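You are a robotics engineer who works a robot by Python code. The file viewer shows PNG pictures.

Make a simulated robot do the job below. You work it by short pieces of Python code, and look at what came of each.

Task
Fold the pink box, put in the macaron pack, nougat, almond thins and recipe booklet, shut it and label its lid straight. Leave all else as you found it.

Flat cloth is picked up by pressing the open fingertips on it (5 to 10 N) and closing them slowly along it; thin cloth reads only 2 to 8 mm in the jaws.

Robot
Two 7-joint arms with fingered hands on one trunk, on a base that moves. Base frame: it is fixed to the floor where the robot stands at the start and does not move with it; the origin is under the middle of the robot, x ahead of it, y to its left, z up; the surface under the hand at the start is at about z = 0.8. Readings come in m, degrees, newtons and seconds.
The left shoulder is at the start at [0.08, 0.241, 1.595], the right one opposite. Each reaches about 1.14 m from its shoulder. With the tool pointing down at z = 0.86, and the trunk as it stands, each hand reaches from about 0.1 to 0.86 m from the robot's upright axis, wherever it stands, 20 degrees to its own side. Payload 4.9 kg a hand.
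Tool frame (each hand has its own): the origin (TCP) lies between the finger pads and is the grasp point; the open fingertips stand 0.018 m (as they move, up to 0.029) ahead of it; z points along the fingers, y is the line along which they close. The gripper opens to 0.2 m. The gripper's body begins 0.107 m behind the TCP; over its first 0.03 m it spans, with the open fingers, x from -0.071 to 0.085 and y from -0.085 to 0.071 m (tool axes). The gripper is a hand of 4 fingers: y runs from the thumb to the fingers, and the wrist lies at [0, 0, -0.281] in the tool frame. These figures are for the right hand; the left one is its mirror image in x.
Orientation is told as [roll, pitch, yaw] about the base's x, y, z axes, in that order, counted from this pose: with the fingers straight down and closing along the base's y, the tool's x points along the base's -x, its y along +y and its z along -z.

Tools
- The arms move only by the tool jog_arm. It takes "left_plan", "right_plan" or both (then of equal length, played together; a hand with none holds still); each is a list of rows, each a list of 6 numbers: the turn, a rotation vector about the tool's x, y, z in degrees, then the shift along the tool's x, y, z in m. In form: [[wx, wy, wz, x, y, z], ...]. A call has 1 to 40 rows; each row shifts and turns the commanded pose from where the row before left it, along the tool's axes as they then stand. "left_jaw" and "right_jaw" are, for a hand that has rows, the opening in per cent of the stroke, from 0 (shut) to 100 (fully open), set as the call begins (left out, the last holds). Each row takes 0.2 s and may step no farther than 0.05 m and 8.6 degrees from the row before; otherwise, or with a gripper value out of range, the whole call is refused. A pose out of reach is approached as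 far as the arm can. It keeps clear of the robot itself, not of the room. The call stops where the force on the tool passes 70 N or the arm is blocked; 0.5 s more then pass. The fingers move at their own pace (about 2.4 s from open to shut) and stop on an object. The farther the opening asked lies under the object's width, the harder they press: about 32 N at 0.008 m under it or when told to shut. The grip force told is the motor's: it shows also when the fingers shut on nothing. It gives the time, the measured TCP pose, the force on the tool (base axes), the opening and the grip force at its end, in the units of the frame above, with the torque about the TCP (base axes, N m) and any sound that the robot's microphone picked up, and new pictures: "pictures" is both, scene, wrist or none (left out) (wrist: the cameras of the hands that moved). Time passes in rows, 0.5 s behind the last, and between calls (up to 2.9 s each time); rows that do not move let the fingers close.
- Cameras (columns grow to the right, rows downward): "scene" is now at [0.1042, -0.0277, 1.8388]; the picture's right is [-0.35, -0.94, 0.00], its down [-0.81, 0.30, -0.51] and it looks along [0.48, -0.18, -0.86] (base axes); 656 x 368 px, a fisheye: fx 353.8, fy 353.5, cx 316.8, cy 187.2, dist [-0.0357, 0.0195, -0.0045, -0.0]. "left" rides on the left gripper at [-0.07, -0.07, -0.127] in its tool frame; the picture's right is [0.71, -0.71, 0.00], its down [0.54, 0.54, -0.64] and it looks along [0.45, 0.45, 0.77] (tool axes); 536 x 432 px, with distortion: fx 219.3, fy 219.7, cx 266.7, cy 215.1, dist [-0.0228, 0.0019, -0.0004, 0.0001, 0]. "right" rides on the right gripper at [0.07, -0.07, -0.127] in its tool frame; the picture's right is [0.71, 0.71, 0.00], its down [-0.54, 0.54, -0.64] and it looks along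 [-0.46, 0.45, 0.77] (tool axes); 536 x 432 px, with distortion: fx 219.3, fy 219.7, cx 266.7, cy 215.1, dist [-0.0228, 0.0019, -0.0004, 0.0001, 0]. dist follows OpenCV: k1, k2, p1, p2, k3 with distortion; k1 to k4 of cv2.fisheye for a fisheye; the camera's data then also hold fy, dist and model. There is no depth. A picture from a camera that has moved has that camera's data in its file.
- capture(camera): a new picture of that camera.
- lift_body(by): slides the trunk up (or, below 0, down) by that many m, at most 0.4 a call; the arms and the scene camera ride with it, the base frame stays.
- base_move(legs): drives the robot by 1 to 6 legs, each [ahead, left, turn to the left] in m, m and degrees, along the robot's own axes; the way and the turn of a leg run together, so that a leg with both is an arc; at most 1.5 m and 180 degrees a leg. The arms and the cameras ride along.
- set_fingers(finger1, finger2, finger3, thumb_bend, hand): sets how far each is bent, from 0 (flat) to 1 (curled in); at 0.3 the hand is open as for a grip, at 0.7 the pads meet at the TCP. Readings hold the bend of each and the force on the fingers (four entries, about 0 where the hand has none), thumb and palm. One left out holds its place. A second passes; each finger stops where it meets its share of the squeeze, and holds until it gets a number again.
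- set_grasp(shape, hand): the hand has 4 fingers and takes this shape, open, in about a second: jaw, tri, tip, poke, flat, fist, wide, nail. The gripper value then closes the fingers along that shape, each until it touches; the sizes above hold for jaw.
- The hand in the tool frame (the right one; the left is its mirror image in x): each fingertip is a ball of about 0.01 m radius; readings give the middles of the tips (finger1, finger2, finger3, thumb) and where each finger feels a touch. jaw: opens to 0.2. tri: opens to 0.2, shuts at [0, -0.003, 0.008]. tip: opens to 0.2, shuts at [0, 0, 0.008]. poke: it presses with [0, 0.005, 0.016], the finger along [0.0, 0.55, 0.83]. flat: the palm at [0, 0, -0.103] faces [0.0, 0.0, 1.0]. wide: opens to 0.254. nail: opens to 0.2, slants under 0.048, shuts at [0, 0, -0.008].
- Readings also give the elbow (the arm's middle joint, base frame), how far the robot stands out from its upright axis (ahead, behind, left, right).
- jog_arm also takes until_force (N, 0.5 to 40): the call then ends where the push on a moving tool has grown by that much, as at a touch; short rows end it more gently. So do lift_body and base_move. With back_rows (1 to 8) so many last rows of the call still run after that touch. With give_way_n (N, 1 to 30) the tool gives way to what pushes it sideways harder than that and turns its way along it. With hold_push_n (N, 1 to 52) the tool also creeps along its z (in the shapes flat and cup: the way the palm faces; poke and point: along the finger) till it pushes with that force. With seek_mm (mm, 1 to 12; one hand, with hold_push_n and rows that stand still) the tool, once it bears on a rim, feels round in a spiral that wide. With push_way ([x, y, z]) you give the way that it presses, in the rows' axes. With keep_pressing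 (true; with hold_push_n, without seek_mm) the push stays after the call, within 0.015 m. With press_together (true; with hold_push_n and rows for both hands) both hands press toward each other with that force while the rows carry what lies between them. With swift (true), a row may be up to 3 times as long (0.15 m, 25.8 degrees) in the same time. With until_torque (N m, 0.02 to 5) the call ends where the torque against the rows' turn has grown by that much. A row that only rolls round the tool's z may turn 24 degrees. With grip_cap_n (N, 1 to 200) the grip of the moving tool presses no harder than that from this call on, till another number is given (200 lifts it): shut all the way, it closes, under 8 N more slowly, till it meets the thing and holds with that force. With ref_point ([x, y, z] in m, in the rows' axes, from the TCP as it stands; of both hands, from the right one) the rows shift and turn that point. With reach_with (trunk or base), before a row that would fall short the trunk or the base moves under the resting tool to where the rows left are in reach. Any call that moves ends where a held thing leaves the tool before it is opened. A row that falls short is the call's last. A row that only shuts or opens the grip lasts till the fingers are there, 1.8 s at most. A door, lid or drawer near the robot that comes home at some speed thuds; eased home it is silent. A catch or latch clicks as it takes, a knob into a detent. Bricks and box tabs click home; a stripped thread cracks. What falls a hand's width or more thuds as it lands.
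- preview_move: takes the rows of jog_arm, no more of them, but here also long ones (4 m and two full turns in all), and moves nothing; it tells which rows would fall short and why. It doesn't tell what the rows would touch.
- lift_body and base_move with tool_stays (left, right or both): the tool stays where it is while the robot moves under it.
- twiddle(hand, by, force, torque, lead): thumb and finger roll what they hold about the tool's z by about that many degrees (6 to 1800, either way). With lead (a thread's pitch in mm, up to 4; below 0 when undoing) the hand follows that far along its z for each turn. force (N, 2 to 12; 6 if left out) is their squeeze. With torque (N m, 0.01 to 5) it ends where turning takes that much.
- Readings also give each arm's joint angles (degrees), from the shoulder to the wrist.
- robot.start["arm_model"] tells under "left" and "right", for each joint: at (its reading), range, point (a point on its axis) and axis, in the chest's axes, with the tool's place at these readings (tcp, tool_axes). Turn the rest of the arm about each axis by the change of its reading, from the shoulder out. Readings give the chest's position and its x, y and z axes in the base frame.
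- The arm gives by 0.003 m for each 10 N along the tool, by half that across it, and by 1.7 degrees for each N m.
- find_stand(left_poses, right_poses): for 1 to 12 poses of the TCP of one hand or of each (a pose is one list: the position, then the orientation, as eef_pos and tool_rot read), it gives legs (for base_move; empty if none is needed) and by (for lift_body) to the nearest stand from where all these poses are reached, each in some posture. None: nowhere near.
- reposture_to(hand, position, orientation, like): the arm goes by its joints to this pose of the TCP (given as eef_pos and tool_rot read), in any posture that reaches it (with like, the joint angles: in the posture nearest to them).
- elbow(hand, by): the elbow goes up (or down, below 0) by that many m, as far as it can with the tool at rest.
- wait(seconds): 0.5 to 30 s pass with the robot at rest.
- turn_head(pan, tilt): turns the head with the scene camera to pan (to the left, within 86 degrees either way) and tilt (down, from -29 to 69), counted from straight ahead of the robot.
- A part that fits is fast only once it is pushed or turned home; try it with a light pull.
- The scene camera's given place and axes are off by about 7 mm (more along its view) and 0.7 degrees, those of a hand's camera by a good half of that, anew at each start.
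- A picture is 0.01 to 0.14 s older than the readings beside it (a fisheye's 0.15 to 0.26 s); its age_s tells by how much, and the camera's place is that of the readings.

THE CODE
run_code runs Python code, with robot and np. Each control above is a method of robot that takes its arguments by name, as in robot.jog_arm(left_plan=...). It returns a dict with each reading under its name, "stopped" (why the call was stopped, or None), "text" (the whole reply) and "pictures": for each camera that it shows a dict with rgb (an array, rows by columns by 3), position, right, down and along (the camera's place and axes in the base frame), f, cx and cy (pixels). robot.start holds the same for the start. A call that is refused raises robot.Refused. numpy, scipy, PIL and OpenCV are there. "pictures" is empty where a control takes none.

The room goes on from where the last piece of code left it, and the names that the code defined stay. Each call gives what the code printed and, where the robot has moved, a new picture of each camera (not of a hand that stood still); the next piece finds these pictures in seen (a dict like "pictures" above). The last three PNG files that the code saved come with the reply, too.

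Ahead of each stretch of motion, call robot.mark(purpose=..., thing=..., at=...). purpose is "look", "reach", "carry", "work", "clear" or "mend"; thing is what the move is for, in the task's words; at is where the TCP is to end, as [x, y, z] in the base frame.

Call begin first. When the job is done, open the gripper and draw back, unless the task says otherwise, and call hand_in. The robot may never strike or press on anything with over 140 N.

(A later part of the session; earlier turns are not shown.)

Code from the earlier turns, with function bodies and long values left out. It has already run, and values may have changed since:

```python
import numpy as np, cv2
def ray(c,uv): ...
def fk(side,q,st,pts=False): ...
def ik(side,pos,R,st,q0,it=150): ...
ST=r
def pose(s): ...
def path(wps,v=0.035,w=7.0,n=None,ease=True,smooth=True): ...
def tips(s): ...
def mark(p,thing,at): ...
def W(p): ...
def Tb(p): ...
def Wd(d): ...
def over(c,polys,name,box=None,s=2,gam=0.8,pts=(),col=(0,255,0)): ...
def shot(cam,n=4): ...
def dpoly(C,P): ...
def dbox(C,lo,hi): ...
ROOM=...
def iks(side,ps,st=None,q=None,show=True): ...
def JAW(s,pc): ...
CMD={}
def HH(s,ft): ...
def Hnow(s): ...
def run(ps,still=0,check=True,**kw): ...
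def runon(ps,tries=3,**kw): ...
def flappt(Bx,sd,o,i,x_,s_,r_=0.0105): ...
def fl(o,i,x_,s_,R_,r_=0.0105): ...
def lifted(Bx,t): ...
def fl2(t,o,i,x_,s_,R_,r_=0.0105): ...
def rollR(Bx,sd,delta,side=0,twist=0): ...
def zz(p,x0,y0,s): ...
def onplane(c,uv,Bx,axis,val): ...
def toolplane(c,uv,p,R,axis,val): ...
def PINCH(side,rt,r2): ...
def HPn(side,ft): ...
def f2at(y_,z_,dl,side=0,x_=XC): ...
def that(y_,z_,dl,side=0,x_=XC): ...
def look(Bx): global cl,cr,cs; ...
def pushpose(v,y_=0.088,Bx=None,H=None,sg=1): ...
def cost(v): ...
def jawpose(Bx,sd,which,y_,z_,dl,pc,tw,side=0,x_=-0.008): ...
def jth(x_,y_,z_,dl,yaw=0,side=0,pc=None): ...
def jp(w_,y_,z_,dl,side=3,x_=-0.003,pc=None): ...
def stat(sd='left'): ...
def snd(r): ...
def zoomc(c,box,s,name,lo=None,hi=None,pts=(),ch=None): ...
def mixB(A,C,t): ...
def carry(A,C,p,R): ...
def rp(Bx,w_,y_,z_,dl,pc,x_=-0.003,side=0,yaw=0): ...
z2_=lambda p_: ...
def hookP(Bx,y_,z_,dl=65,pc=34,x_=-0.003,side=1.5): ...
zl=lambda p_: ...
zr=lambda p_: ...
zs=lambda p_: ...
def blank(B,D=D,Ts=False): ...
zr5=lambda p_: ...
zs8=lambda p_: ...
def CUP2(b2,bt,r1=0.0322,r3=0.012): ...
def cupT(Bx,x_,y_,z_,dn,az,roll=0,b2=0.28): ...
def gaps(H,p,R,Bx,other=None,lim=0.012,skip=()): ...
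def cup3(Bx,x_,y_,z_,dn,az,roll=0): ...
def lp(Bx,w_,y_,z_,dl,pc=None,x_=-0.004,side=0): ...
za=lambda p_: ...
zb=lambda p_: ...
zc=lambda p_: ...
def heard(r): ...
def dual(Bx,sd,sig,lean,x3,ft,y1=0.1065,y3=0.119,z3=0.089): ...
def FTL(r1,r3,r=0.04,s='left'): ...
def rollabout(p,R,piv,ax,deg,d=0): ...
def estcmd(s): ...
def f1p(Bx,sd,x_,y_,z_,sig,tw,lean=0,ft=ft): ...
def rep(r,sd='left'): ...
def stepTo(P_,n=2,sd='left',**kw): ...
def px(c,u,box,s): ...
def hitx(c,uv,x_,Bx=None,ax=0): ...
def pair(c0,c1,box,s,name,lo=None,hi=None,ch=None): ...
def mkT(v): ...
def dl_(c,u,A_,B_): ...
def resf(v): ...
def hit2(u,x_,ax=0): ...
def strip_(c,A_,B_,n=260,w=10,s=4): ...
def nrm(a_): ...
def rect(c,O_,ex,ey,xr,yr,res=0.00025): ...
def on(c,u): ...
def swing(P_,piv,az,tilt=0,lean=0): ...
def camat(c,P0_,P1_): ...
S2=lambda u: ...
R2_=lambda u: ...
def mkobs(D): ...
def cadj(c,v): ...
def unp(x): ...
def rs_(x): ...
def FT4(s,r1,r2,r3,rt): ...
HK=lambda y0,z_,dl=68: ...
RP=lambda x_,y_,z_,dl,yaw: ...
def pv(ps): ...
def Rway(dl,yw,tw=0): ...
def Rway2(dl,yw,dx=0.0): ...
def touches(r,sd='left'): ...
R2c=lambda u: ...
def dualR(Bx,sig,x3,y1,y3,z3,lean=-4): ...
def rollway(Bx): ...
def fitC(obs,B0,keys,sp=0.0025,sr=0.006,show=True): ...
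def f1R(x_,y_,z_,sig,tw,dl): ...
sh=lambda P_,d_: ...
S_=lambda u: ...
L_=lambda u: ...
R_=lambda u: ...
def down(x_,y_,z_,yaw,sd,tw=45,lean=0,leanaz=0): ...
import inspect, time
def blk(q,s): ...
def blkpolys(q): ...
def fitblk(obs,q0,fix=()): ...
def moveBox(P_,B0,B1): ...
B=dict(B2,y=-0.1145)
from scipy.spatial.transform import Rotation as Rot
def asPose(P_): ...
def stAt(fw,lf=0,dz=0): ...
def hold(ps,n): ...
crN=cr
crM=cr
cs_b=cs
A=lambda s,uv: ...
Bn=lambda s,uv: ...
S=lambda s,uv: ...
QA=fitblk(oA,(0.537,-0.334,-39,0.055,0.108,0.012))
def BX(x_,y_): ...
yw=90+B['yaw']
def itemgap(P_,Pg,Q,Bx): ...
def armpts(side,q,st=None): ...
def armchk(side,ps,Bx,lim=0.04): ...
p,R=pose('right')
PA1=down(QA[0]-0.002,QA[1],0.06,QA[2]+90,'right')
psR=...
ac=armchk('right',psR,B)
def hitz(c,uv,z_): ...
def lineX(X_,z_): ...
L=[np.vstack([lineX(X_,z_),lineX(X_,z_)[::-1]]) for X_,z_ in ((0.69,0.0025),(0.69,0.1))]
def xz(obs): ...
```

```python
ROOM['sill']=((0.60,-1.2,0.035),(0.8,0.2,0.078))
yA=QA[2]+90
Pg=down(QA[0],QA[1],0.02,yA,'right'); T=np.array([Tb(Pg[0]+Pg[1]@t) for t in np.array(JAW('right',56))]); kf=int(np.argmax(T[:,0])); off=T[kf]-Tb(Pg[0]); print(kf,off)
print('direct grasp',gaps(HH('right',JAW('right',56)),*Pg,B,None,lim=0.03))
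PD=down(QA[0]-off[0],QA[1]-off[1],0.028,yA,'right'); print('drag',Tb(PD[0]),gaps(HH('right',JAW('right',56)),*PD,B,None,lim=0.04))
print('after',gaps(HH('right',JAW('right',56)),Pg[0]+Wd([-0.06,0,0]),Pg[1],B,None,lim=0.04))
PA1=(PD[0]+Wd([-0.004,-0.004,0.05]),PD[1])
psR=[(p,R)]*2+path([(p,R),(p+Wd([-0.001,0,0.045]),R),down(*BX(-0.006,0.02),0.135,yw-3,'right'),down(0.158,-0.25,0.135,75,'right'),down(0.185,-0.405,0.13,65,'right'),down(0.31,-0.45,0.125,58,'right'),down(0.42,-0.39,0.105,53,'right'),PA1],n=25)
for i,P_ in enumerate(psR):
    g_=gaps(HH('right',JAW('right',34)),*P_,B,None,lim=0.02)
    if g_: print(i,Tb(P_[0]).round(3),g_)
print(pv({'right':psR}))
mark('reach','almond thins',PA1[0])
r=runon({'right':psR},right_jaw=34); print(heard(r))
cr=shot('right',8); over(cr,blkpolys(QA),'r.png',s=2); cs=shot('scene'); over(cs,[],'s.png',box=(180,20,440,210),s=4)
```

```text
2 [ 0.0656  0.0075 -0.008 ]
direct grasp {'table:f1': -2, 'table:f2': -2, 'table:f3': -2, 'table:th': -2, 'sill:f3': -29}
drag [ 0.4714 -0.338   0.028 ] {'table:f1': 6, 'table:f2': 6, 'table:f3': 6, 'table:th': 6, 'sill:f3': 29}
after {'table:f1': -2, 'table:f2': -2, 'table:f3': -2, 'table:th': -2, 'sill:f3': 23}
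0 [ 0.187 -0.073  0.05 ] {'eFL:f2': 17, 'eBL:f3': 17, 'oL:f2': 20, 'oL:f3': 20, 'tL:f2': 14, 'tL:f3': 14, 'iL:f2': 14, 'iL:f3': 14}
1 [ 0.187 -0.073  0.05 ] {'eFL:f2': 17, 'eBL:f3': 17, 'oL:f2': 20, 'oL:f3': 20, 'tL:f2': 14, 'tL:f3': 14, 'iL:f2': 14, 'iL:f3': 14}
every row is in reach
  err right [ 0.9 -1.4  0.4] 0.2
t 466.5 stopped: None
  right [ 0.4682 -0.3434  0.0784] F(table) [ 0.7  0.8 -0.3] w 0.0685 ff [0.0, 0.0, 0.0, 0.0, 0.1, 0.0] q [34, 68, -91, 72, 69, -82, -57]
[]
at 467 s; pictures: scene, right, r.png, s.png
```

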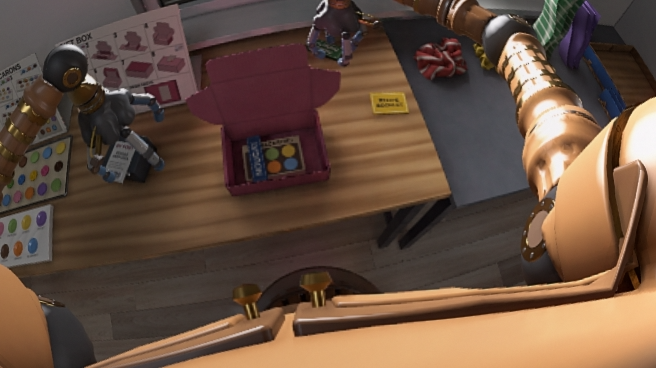

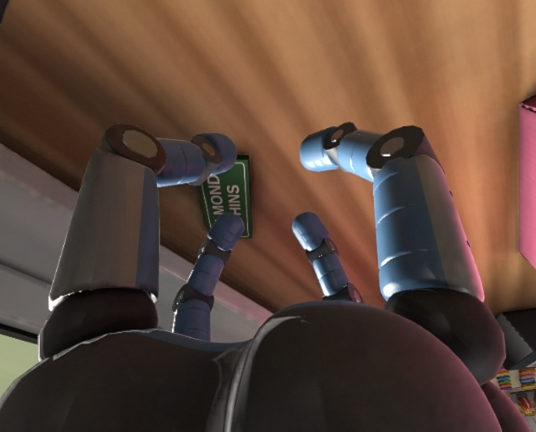

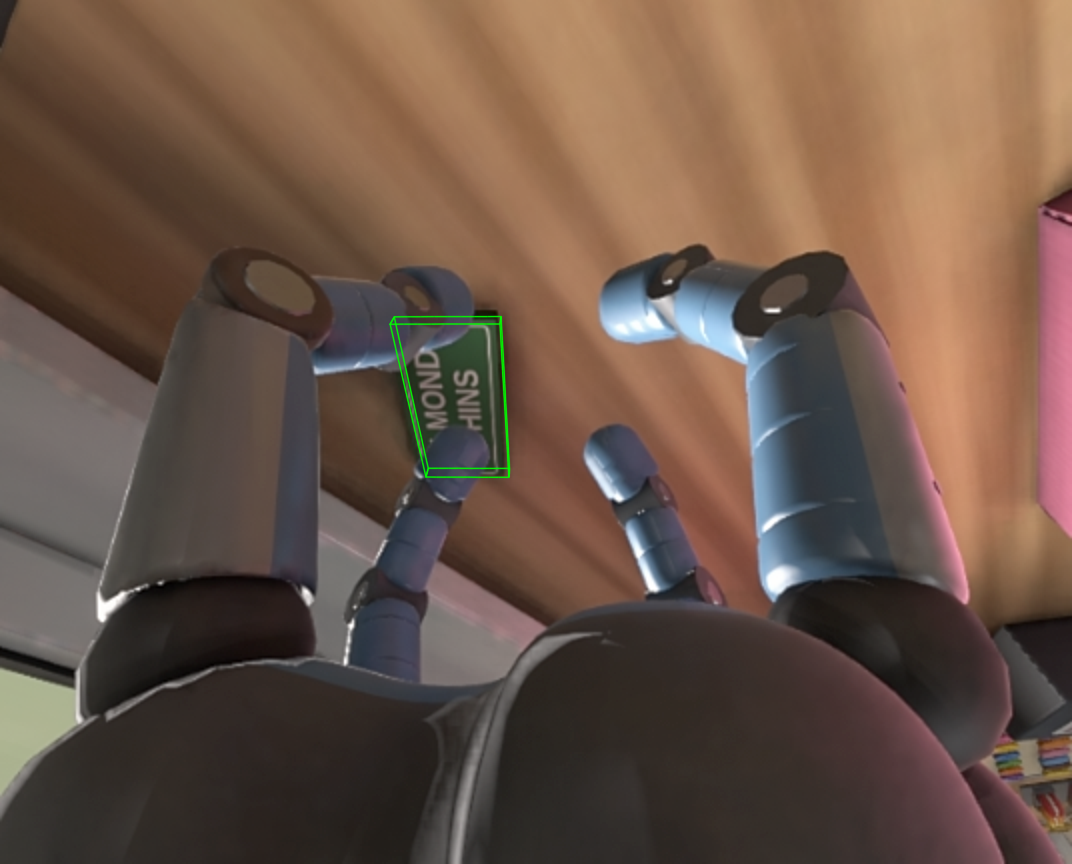

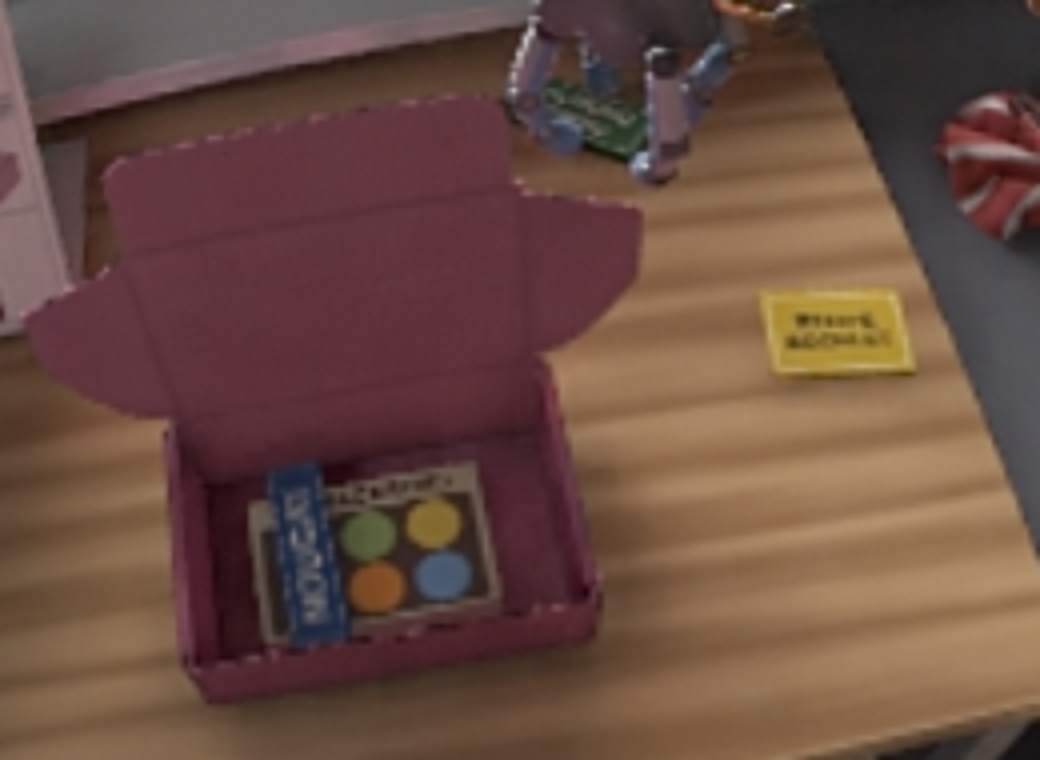

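```python
QA[0]-=0.001; QA[1]-=0.001
PD=down(QA[0]-off[0]-0.001,QA[1]-off[1],0.033,yA,'right')
mark('reach','almond thins',PD[0])
r=runon({'right':path([pose('right'),PD],n=4)},right_jaw=56)
print([Tb(t).round(4) for t in tips('right')])
p,R=pose('right')
r=run({'right':path([(p,R),(p+Wd([0,0,-0.014]),R)],n=4,ease=False)},until_force=3)
print([Tb(t).round(4) for t in tips('right')])
```

```text
err right [-0.3  1.4 -0.6] 0.1
t 467.7 stopped: None
  right [ 0.4691 -0.3376  0.0324] F(table) [ 0.  -0.5 -0.4] w 0.1111 ff [0.0, 0.0, 0.0, 0.0, 0.1, 0.0] q [32, 66, -92, 68, 68, -79, -58]
[array([ 0.404 , -0.3457,  0.024 ]), array([ 0.4612, -0.273 ,  0.024 ]), array([ 0.533 , -0.3297,  0.0246]), array([ 0.4768, -0.404 ,  0.0247])]
t 468.8 stopped: stopped in row 3 (right hand): the force on the tool changed by as much as was asked; the commanded pose now lies on the row's line, as far along as the tool got
  right [ 0.469  -0.3378  0.0301] F(table) [-0.3 -0.3  0.8] w 0.1113 ff [0.0, 0.0, 0.9, 0.0, 0.1, 0.0] q [32, 65, -92, 68, 67, -78, -58]
    right_touch : [None, None, [-0.0659, 0.0017, 0.019], None]
[array([ 0.404 , -0.3458,  0.0214]), array([ 0.4613, -0.2732,  0.0216]), array([ 0.534 , -0.3296,  0.0219]), array([ 0.4767, -0.4042,  0.0225])]
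at 469 s; pictures: scene, right
```

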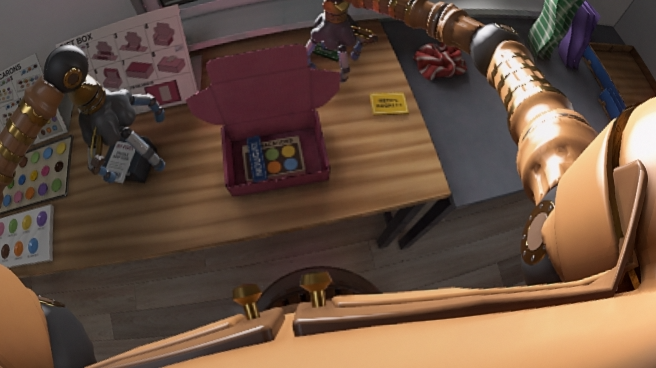

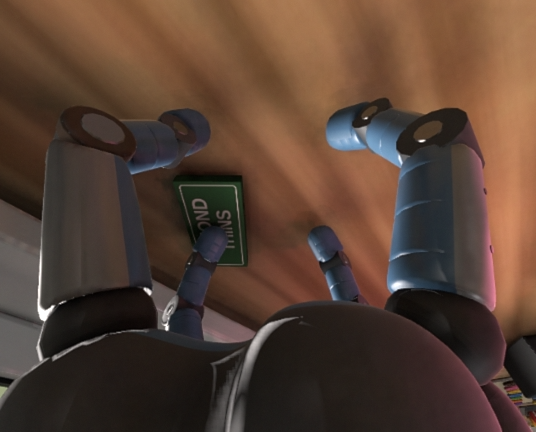

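```python
c0=shot('right'); CMD.clear(); p,R=pose('right')
mark('work','almond thins, drawn out from under the sill',p+Wd([-0.055,0,0]))
ps=[(p,R)]*2+path([(p,R),(p+Wd([-0.015,0,0]),R)],n=2,ease=False)
r=run({'right':ps},hold_push_n=4); print([Tb(t).round(4) for t in tips('right')])
cr=shot('right'); over(cr,blkpolys(QA),'r.png',box=(130,130,330,310),s=5)
```

```text
err right [ 0.7 -0.8  1.1] 0.2
t 470.1 stopped: None
  right [ 0.4546 -0.3386  0.0312] F(table) [ 1.5 -0.1  4.2] w 0.112 ff [0.1, 0.1, 4.1, 0.0, 0.0, 0.0] q [34, 65, -93, 72, 66, -79, -57]
    right_touch : [None, None, [-0.0686, 0.0, 0.0202], None]
[array([ 0.3897, -0.3465,  0.0222]), array([ 0.447 , -0.274 ,  0.0228]), array([ 0.5222, -0.3304,  0.0224]), array([ 0.4624, -0.4049,  0.0235])]
at 470 s; pictures: scene, right, r.png
```

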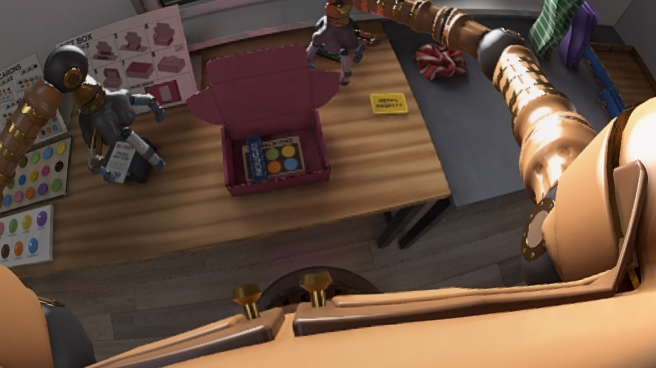

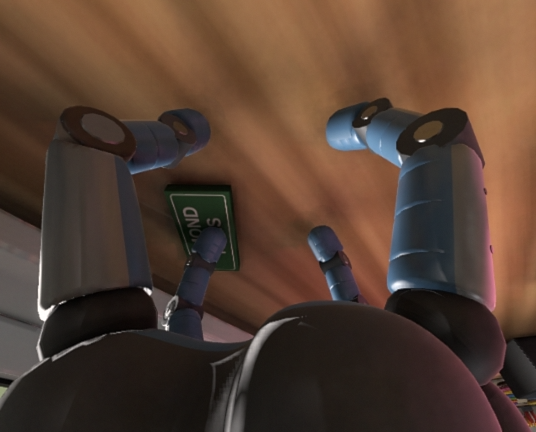

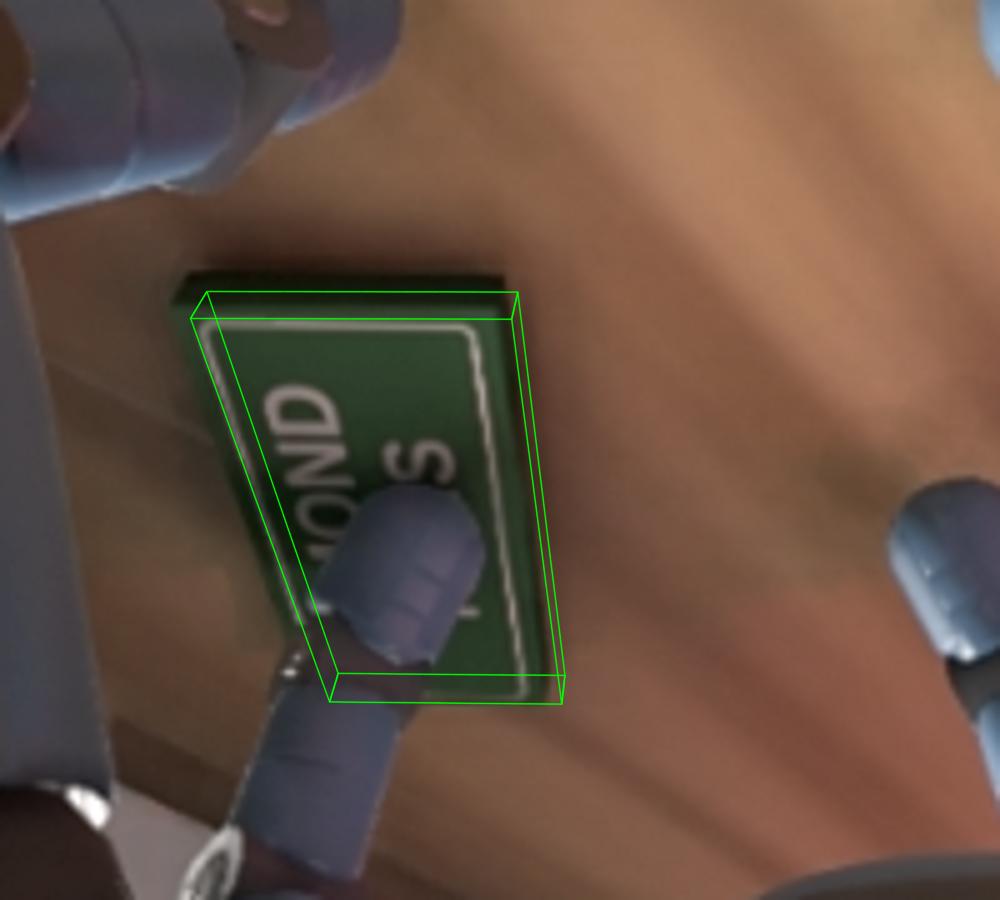

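```python
cr=shot('right',8); crD=cr
def lineX(X_,z_,y0=-0.6,y1=0.1): return np.array([W([X_,y_,z_]) for y_ in np.linspace(y0,y1,60)])
L=[np.vstack([lineX(X_,z_),lineX(X_,z_)[::-1]]) for X_,z_ in ((0.606,0.0438),(0.603,0.0736))]
over(cr,L,'r.png',box=(0,170,280,360),s=4,gam=0.6); over(cr,[],'a.png',box=(0,170,280,360),s=4,gam=0.6)
```

```text
at 470 s; pictures: r.png, a.png
```

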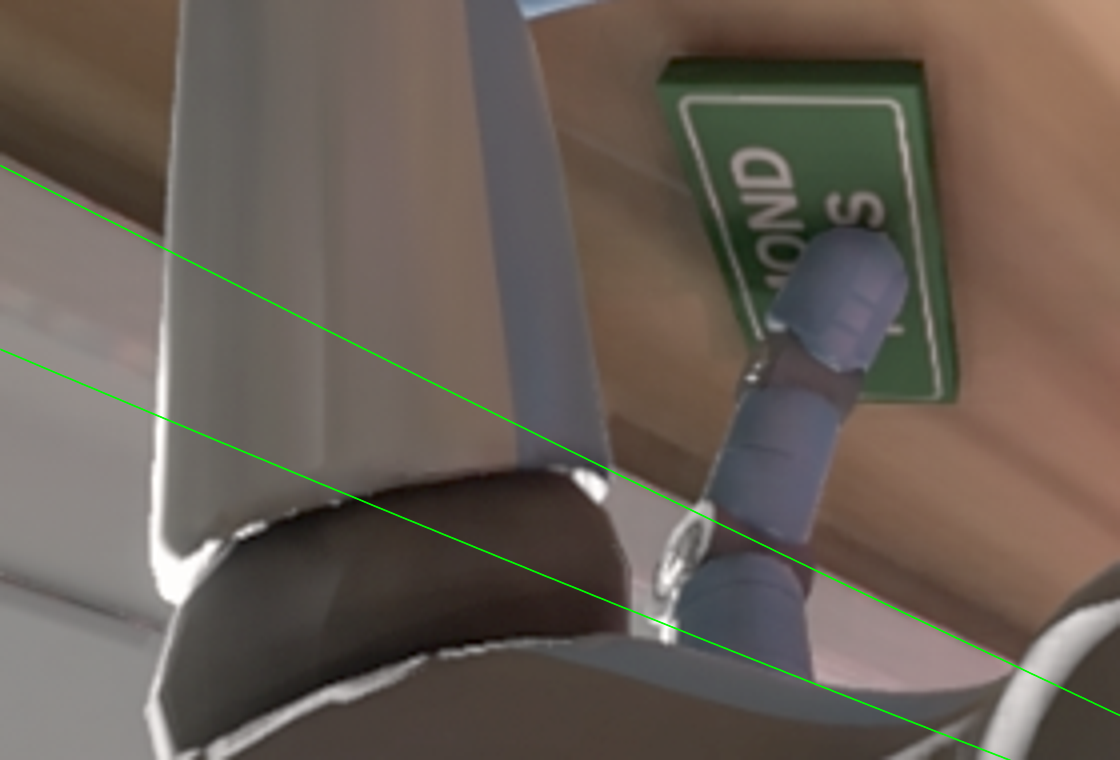

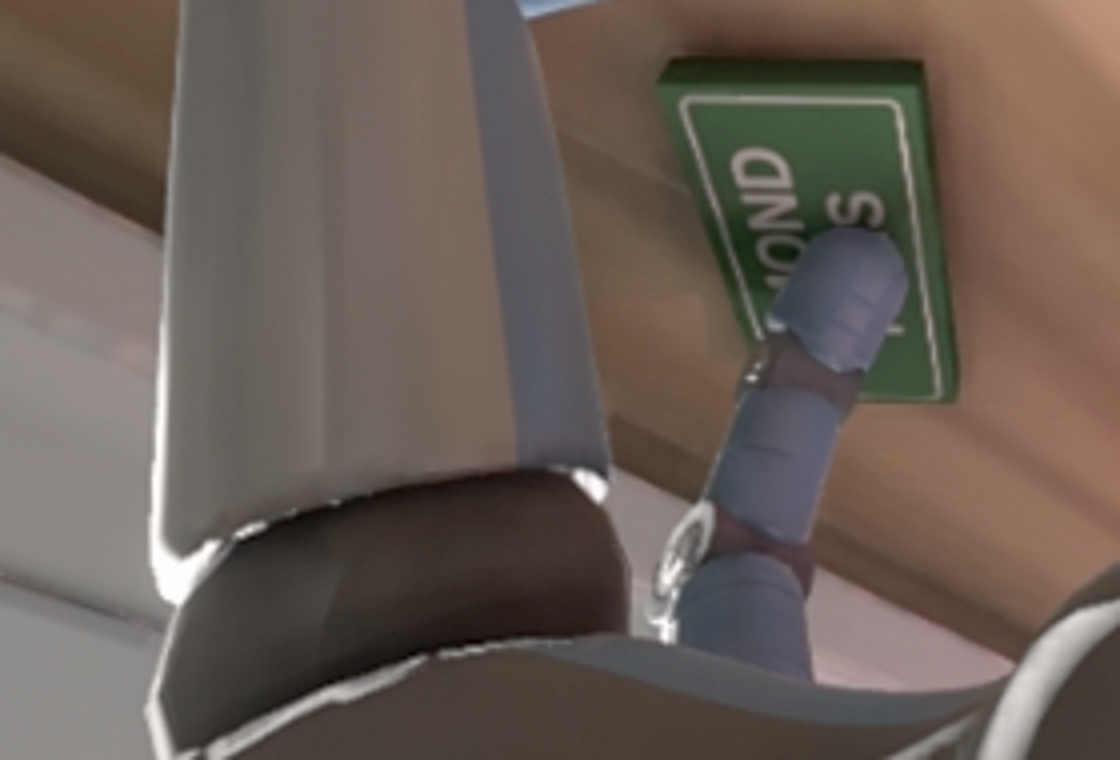

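```python
bd=(0,170,280,360); Dd=lambda s,uv:(crD,s,px(crD,uv,bd,4))
QA=fitblk([Dd((1,-1,1),(657,85)),Dd((-1,-1,1),(912,88)),Dd((1,-1,0),(671,58)),Dd((-1,-1,0),(922,61)),Dd((-1,1,1),(950,403)),Dd(((1,-1,1),(1,1,1)),(745,322))],(QA[0],QA[1],QA[2],0.055,0.11,0.0095),fix=(5,))
ROOM['sill']=((0.603,-1.2,0.04),(0.8,0.2,0.075))
yA=QA[2]+90; ua=np.array([np.cos(np.radians(yA)),np.sin(np.radians(yA))])
for u_ in (-0.05,-0.06,-0.065):
    c_=QA[:2]+u_*ua
    print(u_,[gaps(HH('right',JAW('right',52)),*down(*c_,z_,yA,'right'),B,None,lim=0.03,skip=('table',)) for z_ in (0.036,0.021)])
```

```text
[  0.5366  -0.3355 -39.3439   0.0532   0.1102   0.0095] [ 0.1 -0.4  0.2 -0.2  0.6  0.1 -0.7  0.3  0.6 -0.1 -0.8]
-0.05 [{'sill:f3': 5}, {'sill:f3': -1}]
-0.06 [{'sill:f3': 11}, {'sill:f3': 6}]
-0.065 [{'sill:f3': 14}, {'sill:f3': 9}]
at 470 s; pictures: none, as the robot has not moved
```

```python
CMD.clear(); p,R=pose('right'); c_=QA[:2]-0.072*ua
P1=down(*c_,0.0215,yA,'right')
ps=path([(p,R),(p+Wd([0.003,-0.004,0.006]),R),down(*(c_+np.array([-0.002,0.002])),0.036,yA,'right'),P1],n=6)
mark('reach','almond thins',P1[0])
r=runon({'right':ps},right_jaw=52); T=np.array([Tb(t) for t in tips('right')]); print(T.round(4))
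va=np.array([ua[1],-ua[0]]); print('u,v',np.c_[(T[:,:2]-QA[:2])@ua,(T[:,:2]-QA[:2])@va].round(4))
cr=shot('right'); over(cr,blkpolys(QA),'r.png',box=(130,100,400,310),s=4)
```

```text
err right [-2.2  0.7 -2.3] 0.6
t 472.4 stopped: None
  right [ 0.4887 -0.3905  0.0192] F(table) [-0.3 -0.5  2.7] w 0.103 ff [0.0, 0.3, 2.6, 0.0, 0.0, 0.0] q [32, 65, -90, 60, 68, -78, -66]
    right_touch : [None, [-0.005, 0.0619, 0.0199], [-0.0612, -0.0004, 0.0192], None]
[[ 0.4268 -0.3966  0.012 ]
 [ 0.4827 -0.3287  0.0119]
 [ 0.5497 -0.3853  0.0105]
 [ 0.4941 -0.4521  0.0104]]
u,v [[-0.1168 -0.0461]
 [-0.0289 -0.046 ]
 [-0.0301  0.0417]
 [-0.117   0.0411]]
at 472 s; pictures: scene, right, r.png
```

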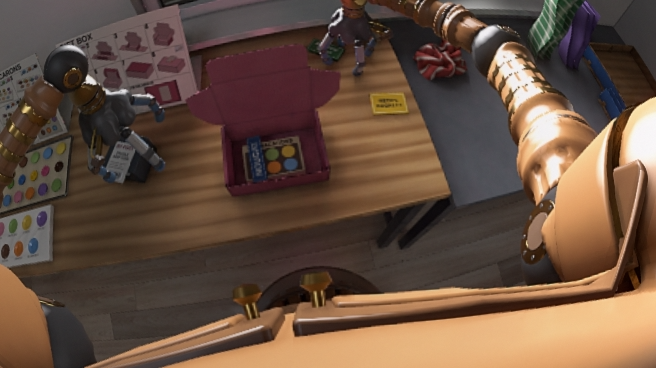

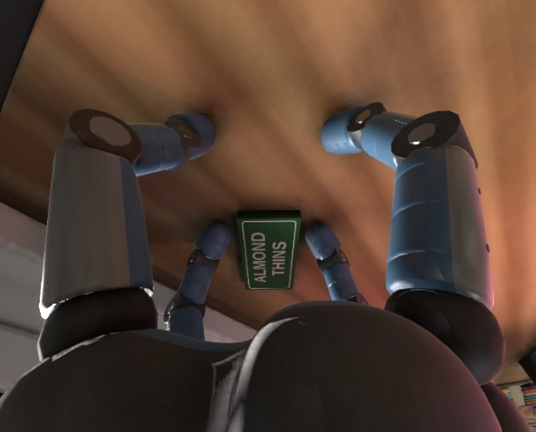

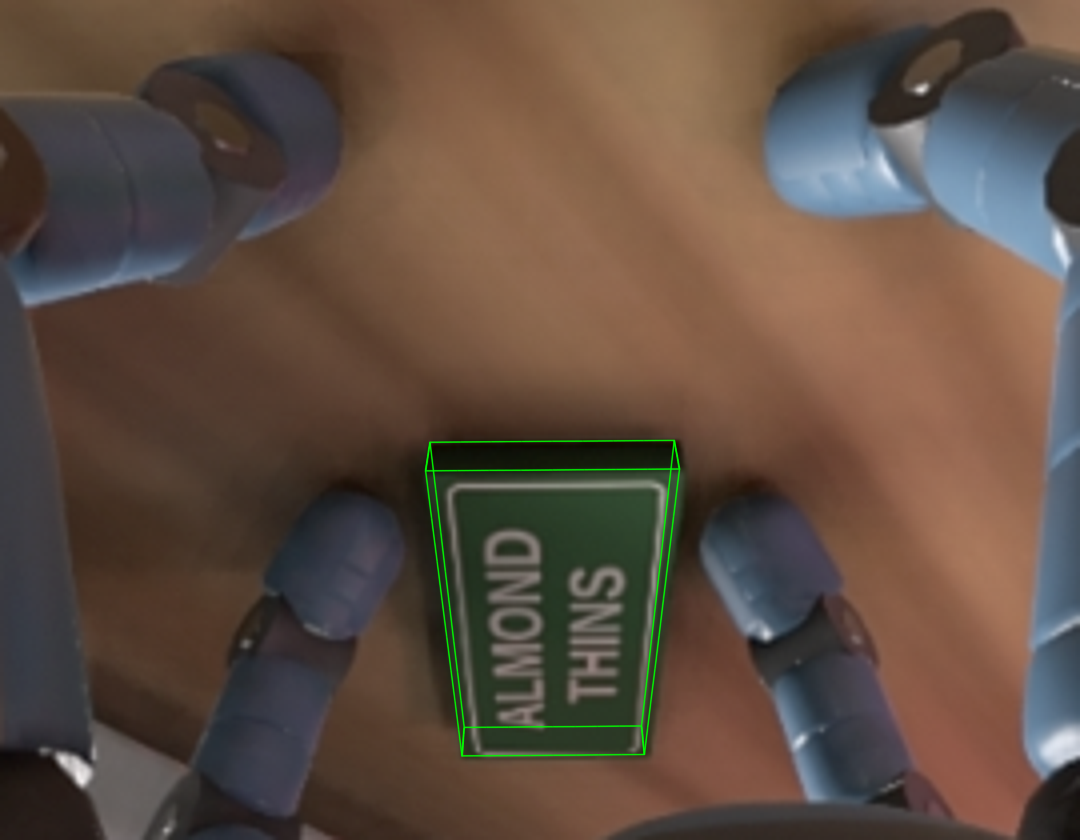

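```python
CMD.clear(); p,R=pose('right'); p=p+Wd([0,0,0.0008]); dD=np.array([-0.06,-0.012,0])
ps=[(p,R)]*5+path([(p,R),(p+Wd(dD),R)],n=5)
mark('work','almond thins, drawn out from under the sill',ps[-1][0])
r=runon({'right':ps},right_jaw=34,grip_cap_n=8); T=np.array([Tb(t) for t in tips('right')]); print(T.round(4))
QA2=QA.copy(); QA2[:2]+=dD[:2]
cr=shot('right',8); over(cr,blkpolys(QA2),'r.png',box=(190,170,350,310),s=7)
```

```text
err right [ 1.  -0.2  0.1] 0.6
t 475.9 stopped: None
  right [ 0.4296 -0.4028  0.0201] F(table) [1.8 0.3 6.4] w 0.0693 ff [0.0, 11.1, 16.9, 0.0, 0.0, 0.0] q [42, 64, -94, 76, 65, -79, -59]
    right_touch : [None, [-0.0032, 0.0426, 0.0091], [-0.0439, 0.003, 0.0128], None]
[[ 0.3855 -0.4068  0.0122]
 [ 0.4232 -0.3575  0.0114]
 [ 0.4778 -0.3987  0.0112]
 [ 0.4341 -0.4471  0.0117]]
at 476 s; pictures: scene, right, r.png
```

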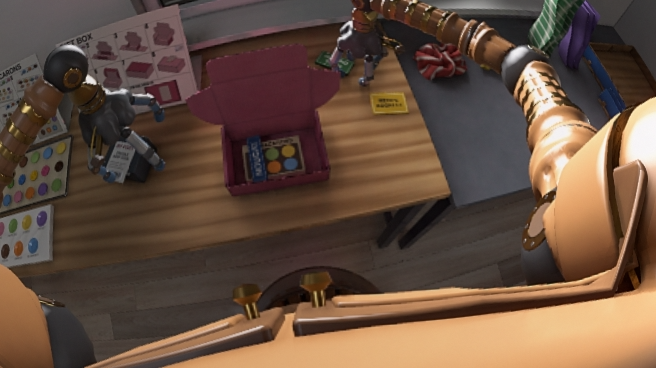

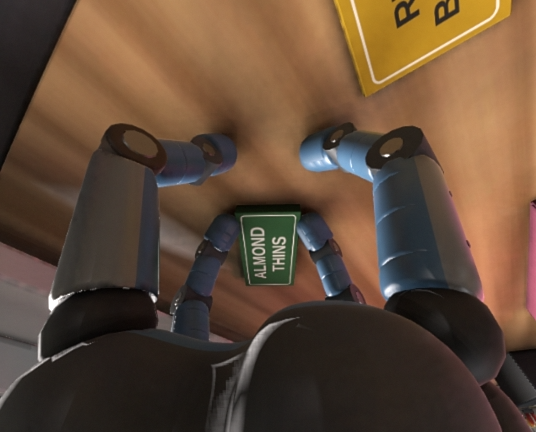

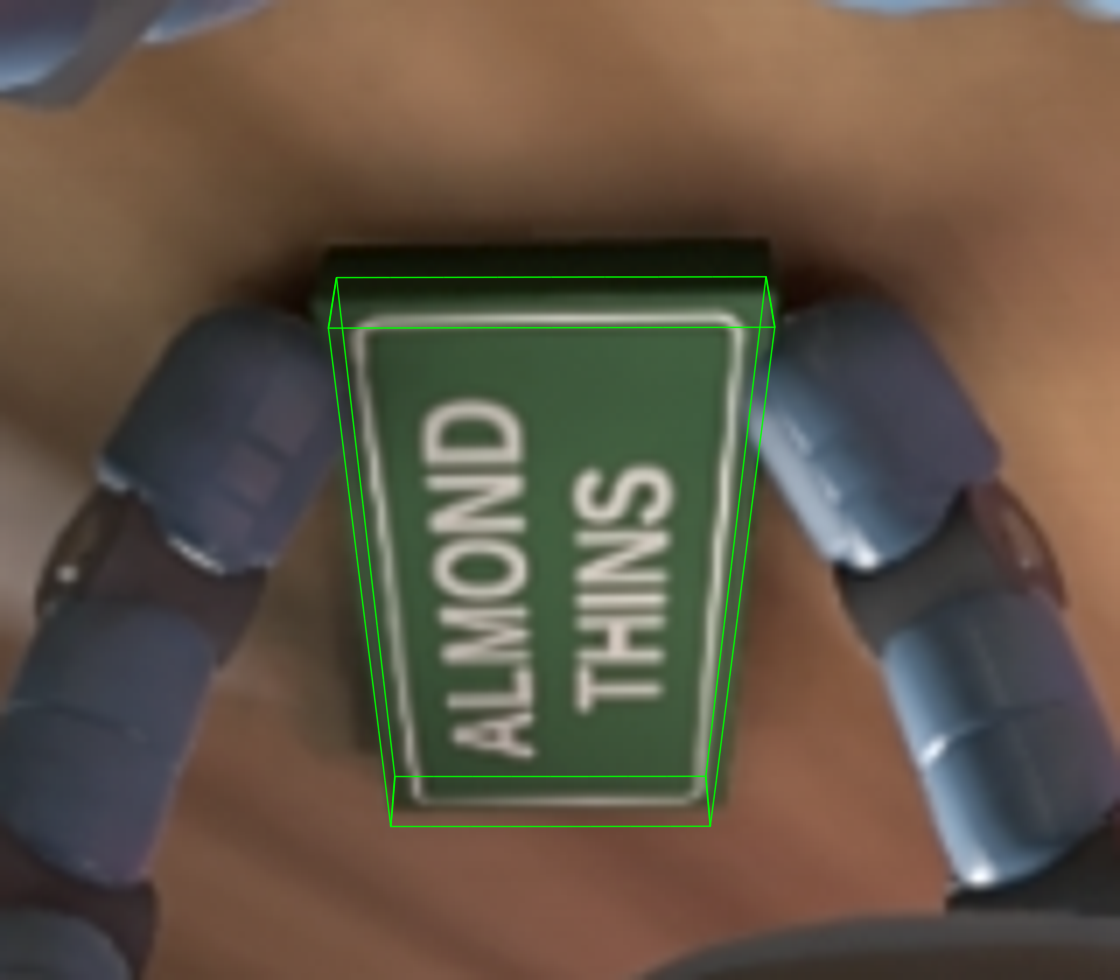

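```python
bd=(190,170,350,310); Dd=lambda s,uv:(cr,s,px(cr,uv,bd,7))
QA=fitblk([Dd((1,-1,1),(314,293)),Dd((-1,-1,1),(778,289)),Dd((1,-1,0),(325,245)),Dd((-1,-1,0),(768,239)),Dd((-1,1,1),(717,812)),Dd((1,1,1),(396,813))],QA2,fix=(5,))
yA=QA[2]+90; ua=np.array([np.cos(np.radians(yA)),np.sin(np.radians(yA))]); va=np.array([ua[1],-ua[0]])
CMD.clear(); p,R=pose('right'); P1=down(*QA[:2],0.0225,yA,'right')
print(gaps(HH('right',JAW('right',53)),*P1,B,None,lim=0.04,skip=('table',)))
ps=[(p,R),(p+Wd([0,0,0.002]),R)]+path([(p+Wd([0,0,0.004]),R),(P1[0]+Wd([0,0,0.003]),P1[1])],n=5)+[P1]
mark('reach','almond thins',P1[0])
r=runon({'right':ps},right_jaw=53); T=np.array([Tb(t) for t in tips('right')]); print(T.round(4)); print('u,v',np.c_[(T[:,:2]-QA[:2])@ua,(T[:,:2]-QA[:2])@va].round(4))
cr=shot('right'); over(cr,blkpolys(QA),'r.png',box=(130,100,400,310),s=4)
```

```text
[  0.4734  -0.3511 -38.5396   0.0538   0.1117   0.0095] [ 0.3  0.2 -0.2 -0.1 -0.  -0.1 -0.1 -0.1  0.3 -0.1 -0.4  0.2]
{'sill:f3': 31}
  err right [-0.5 -1.5 -1.8] 0.8
t 479.1 stopped: None
  right [ 0.4729 -0.3526  0.0207] F(table) [ 0.3 -0.8 -0.2] w 0.1051 ff [0.0, 0.0, 0.1, 0.0, 0.1, 0.1] q [32, 64, -90, 64, 67, -79, -62]
[[ 0.4107 -0.36    0.0133]
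 [ 0.4655 -0.2908  0.0122]
 [ 0.5357 -0.3448  0.0117]
 [ 0.4798 -0.4141  0.0124]]
u,v [[-0.046  -0.0434]
 [ 0.0423 -0.0437]
 [ 0.0437  0.0449]
 [-0.0453  0.0443]]
at 479 s; pictures: scene, right, r.png
```

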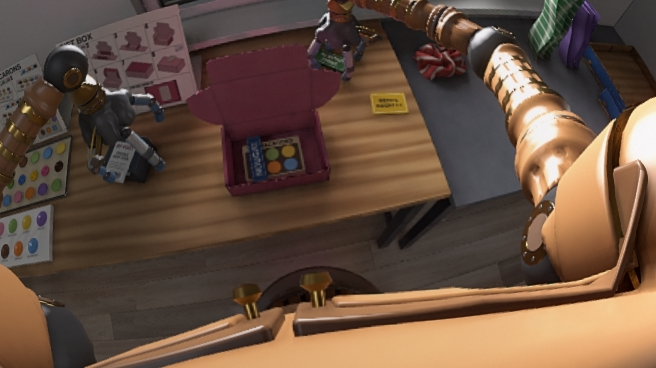

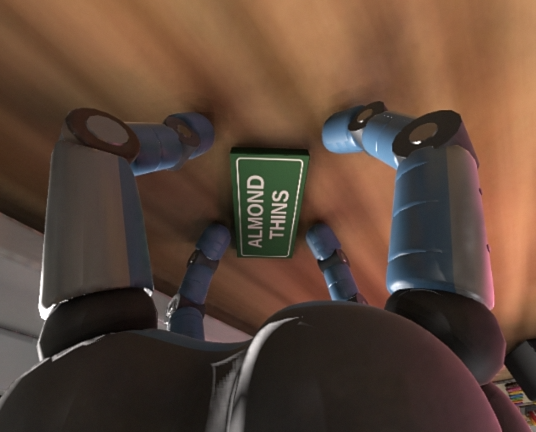

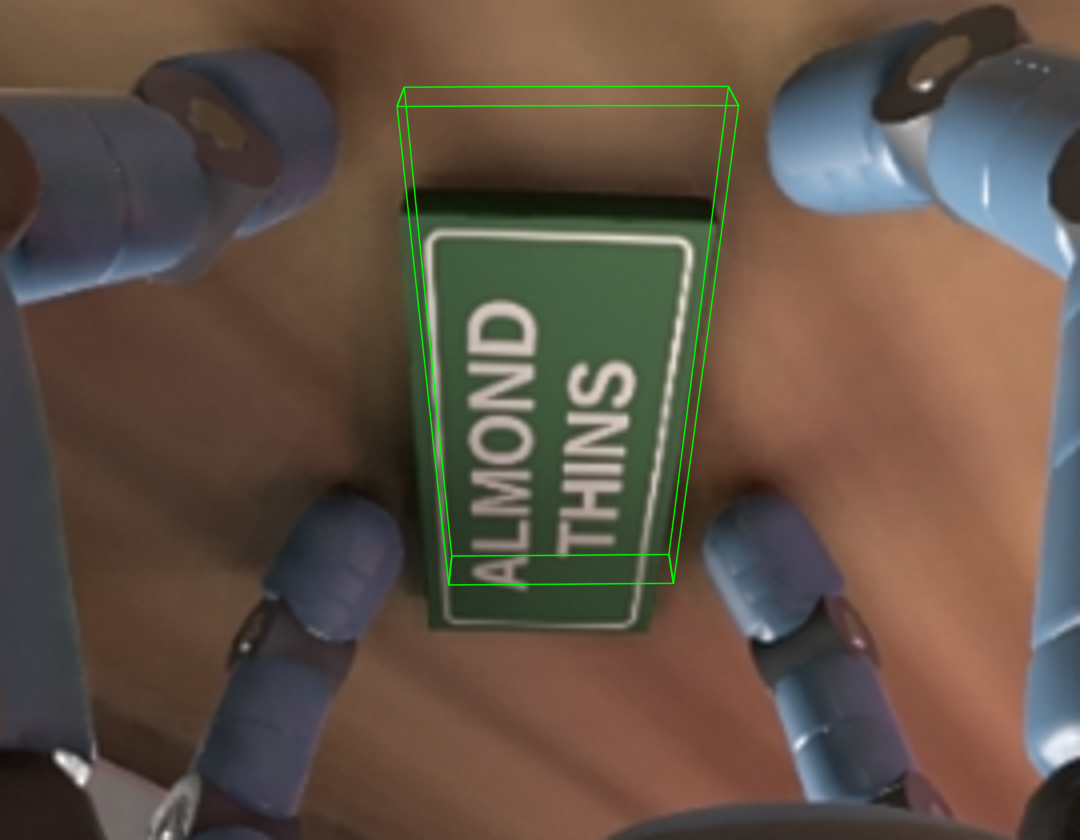

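```python
bd=(130,100,400,310); Dd=lambda s,uv:(cr,s,px(cr,uv,bd,4))
QA=fitblk([Dd((1,-1,1),(399,212)),Dd((-1,-1,1),(720,222)),Dd((1,-1,0),(407,188)),Dd((-1,-1,0),(711,198)),Dd((-1,1,1),(648,633)),Dd((1,1,1),(429,630))],QA,fix=(5,))
yA=QA[2]+90; ua=np.array([np.cos(np.radians(yA)),np.sin(np.radians(yA))]); va=np.array([ua[1],-ua[0]])
CMD.clear(); p,R=pose('right'); P1=down(*QA[:2],0.0212,yA,'right')
g_=gaps(HH('right',JAW('right',53)),*P1,B,None,lim=0.04,skip=('table',)); print(g_)
assert min(g_.values())>8
r=runon({'right':path([(p,R),P1],n=2)})
T=np.array([Tb(t) for t in tips('right')]); print(T[:,2].round(4),'u,v',np.c_[(T[:,:2]-QA[:2])@ua,(T[:,:2]-QA[:2])@va].round(4).tolist())
CMD.clear(); r=run({'right':[pose('right')]*5},right_jaw=0,grip_cap_n=8,hold_push_n=2)
T=np.array([Tb(t) for t in tips('right')]); print(T[:,2].round(4),'u,v',np.c_[(T[:,:2]-QA[:2])@ua,(T[:,:2]-QA[:2])@va].round(4).tolist())
cr=shot('right'); over(cr,blkpolys(QA),'r.png',box=(130,100,400,310),s=4)
```

```text
[  0.4872  -0.3388 -40.7867   0.0549   0.1111   0.0095] [ 0.1 -0.2 -0.  -0.  -0.3  0.1  0.1  0.2 -0.2  0.1  0.3 -0.1]
{'sill:f3': 17}
  err right [ 1.7  1.  -0.2] 0.1
t 480.0 stopped: None
  right [ 0.4889 -0.3378  0.021 ] F(table) [ 0.6 -0.3  0.6] w 0.1051 ff [0.1, 0.1, 0.0, 0.0, 0.0, 0.0] q [29, 64, -89, 61, 66, -78, -60]
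[0.0127 0.0122 0.0129 0.013 ] u,v [[-0.0424, -0.0435], [0.046, -0.0434], [0.047, 0.0452], [-0.042, 0.0443]]
  err right [ 0.2 -0.3 -1.3] 0.1
t 482.8 stopped: None
  right [ 0.4891 -0.338   0.0197] F(table) [-0.3 -0.3  2.4] w 0.0806 ff [7.0, 6.0, 6.5, 0.0, 6.9, 0.0] q [29, 64, -89, 61, 66, -78, -60]
    right_touch : [[0.0432, -0.0035, 0.0094], [-0.0043, 0.042, 0.0092], [-0.0421, 0.0045, 0.0089], [0.0052, -0.0444, 0.0084]]
[0.0123 0.0121 0.0128 0.0134] u,v [[-0.0312, -0.0333], [0.0338, -0.033], [0.035, 0.0354], [-0.0329, 0.0353]]
at 483 s; pictures: scene, right, r.png
```

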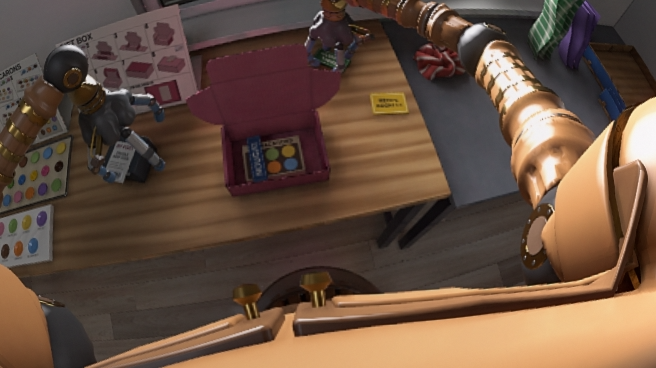

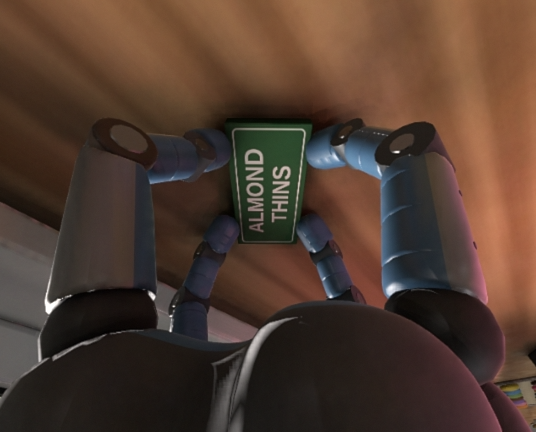

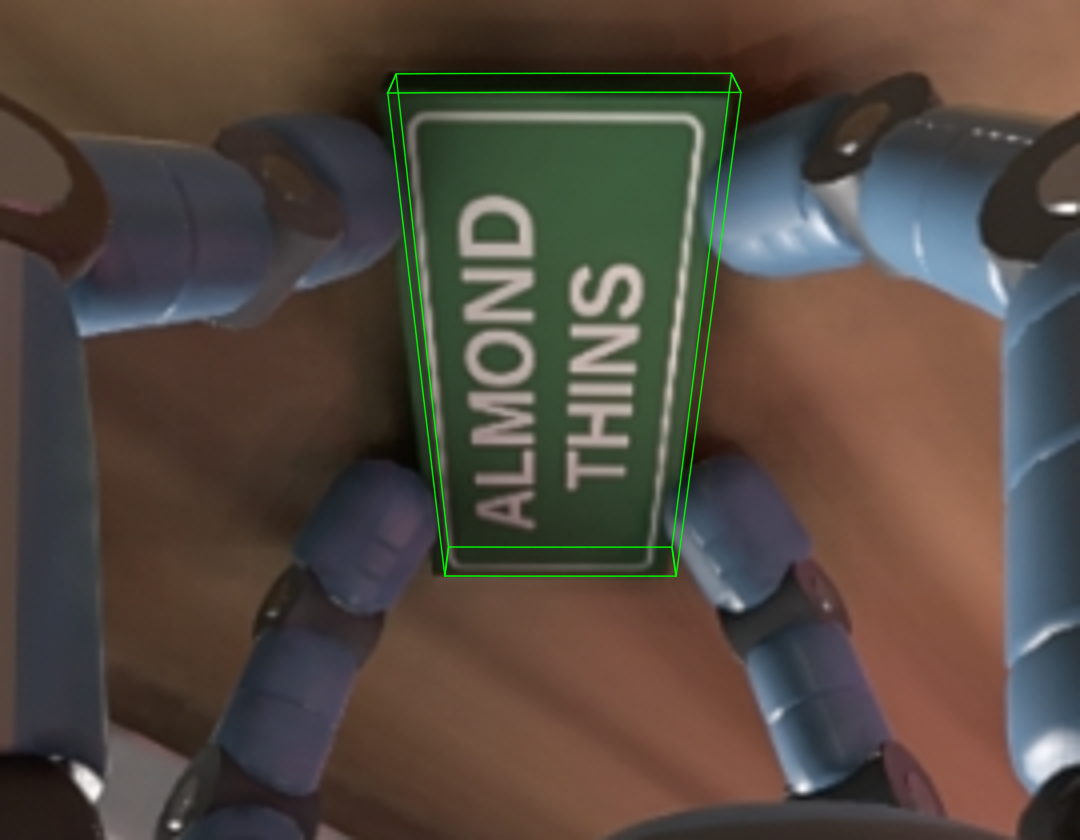

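```python
CMD.clear(); p,R=pose('right'); Pg=(p,R)
PB1=down(*BX(0.0,-0.031),0.072,B['yaw'],'right')
ps=path([(p,R),(p+Wd([-0.004,-0.002,0.016]),R)],n=2,ease=False)+path([(p+Wd([-0.004,-0.002,0.016]),R),down(0.43,-0.39,0.085,42,'right'),down(0.31,-0.45,0.115,32,'right'),down(0.185,-0.40,0.13,18,'right'),down(0.16,-0.27,0.135,5,'right'),down(*BX(-0.004,-0.04),0.118,B['yaw'],'right'),PB1],n=21)
Hr=Hnow('right')
for i,P_ in enumerate(ps):
    g_=gaps(Hr,*P_,B,None,lim=0.018,skip=('table',)); h_=itemgap(P_,Pg,QA,B)
    if g_ or h_: print(i,Tb(P_[0]).round(3),g_,h_)
print(pv({'right':ps}))
mark('carry','almond thins',W([*BX(0.0,-0.031),0.05]))
r=run({'right':ps}); print(heard(r))
cr=shot('right'); over(cr,list(blank(B).values()),'r.png',s=2)
```

```text
every row is in reach
  err right [-2.  -0.   0.6] 0.3
t 487.9 stopped: None
  right [ 0.1823 -0.147   0.0726] F(table) [-0.4 -0.1 -0.4] w 0.0804 ff [7.1, 6.6, 6.3, 0.0, 6.6, 0.0] q [34, 58, -101, 114, 56, -94, 38]
    right_touch : [[0.043, -0.0049, 0.009], [-0.0041, 0.0415, 0.0095], [-0.044, 0.0036, 0.0104], [0.0053, -0.0445, 0.0105]]
[]
at 488 s; pictures: scene, right, r.png
```

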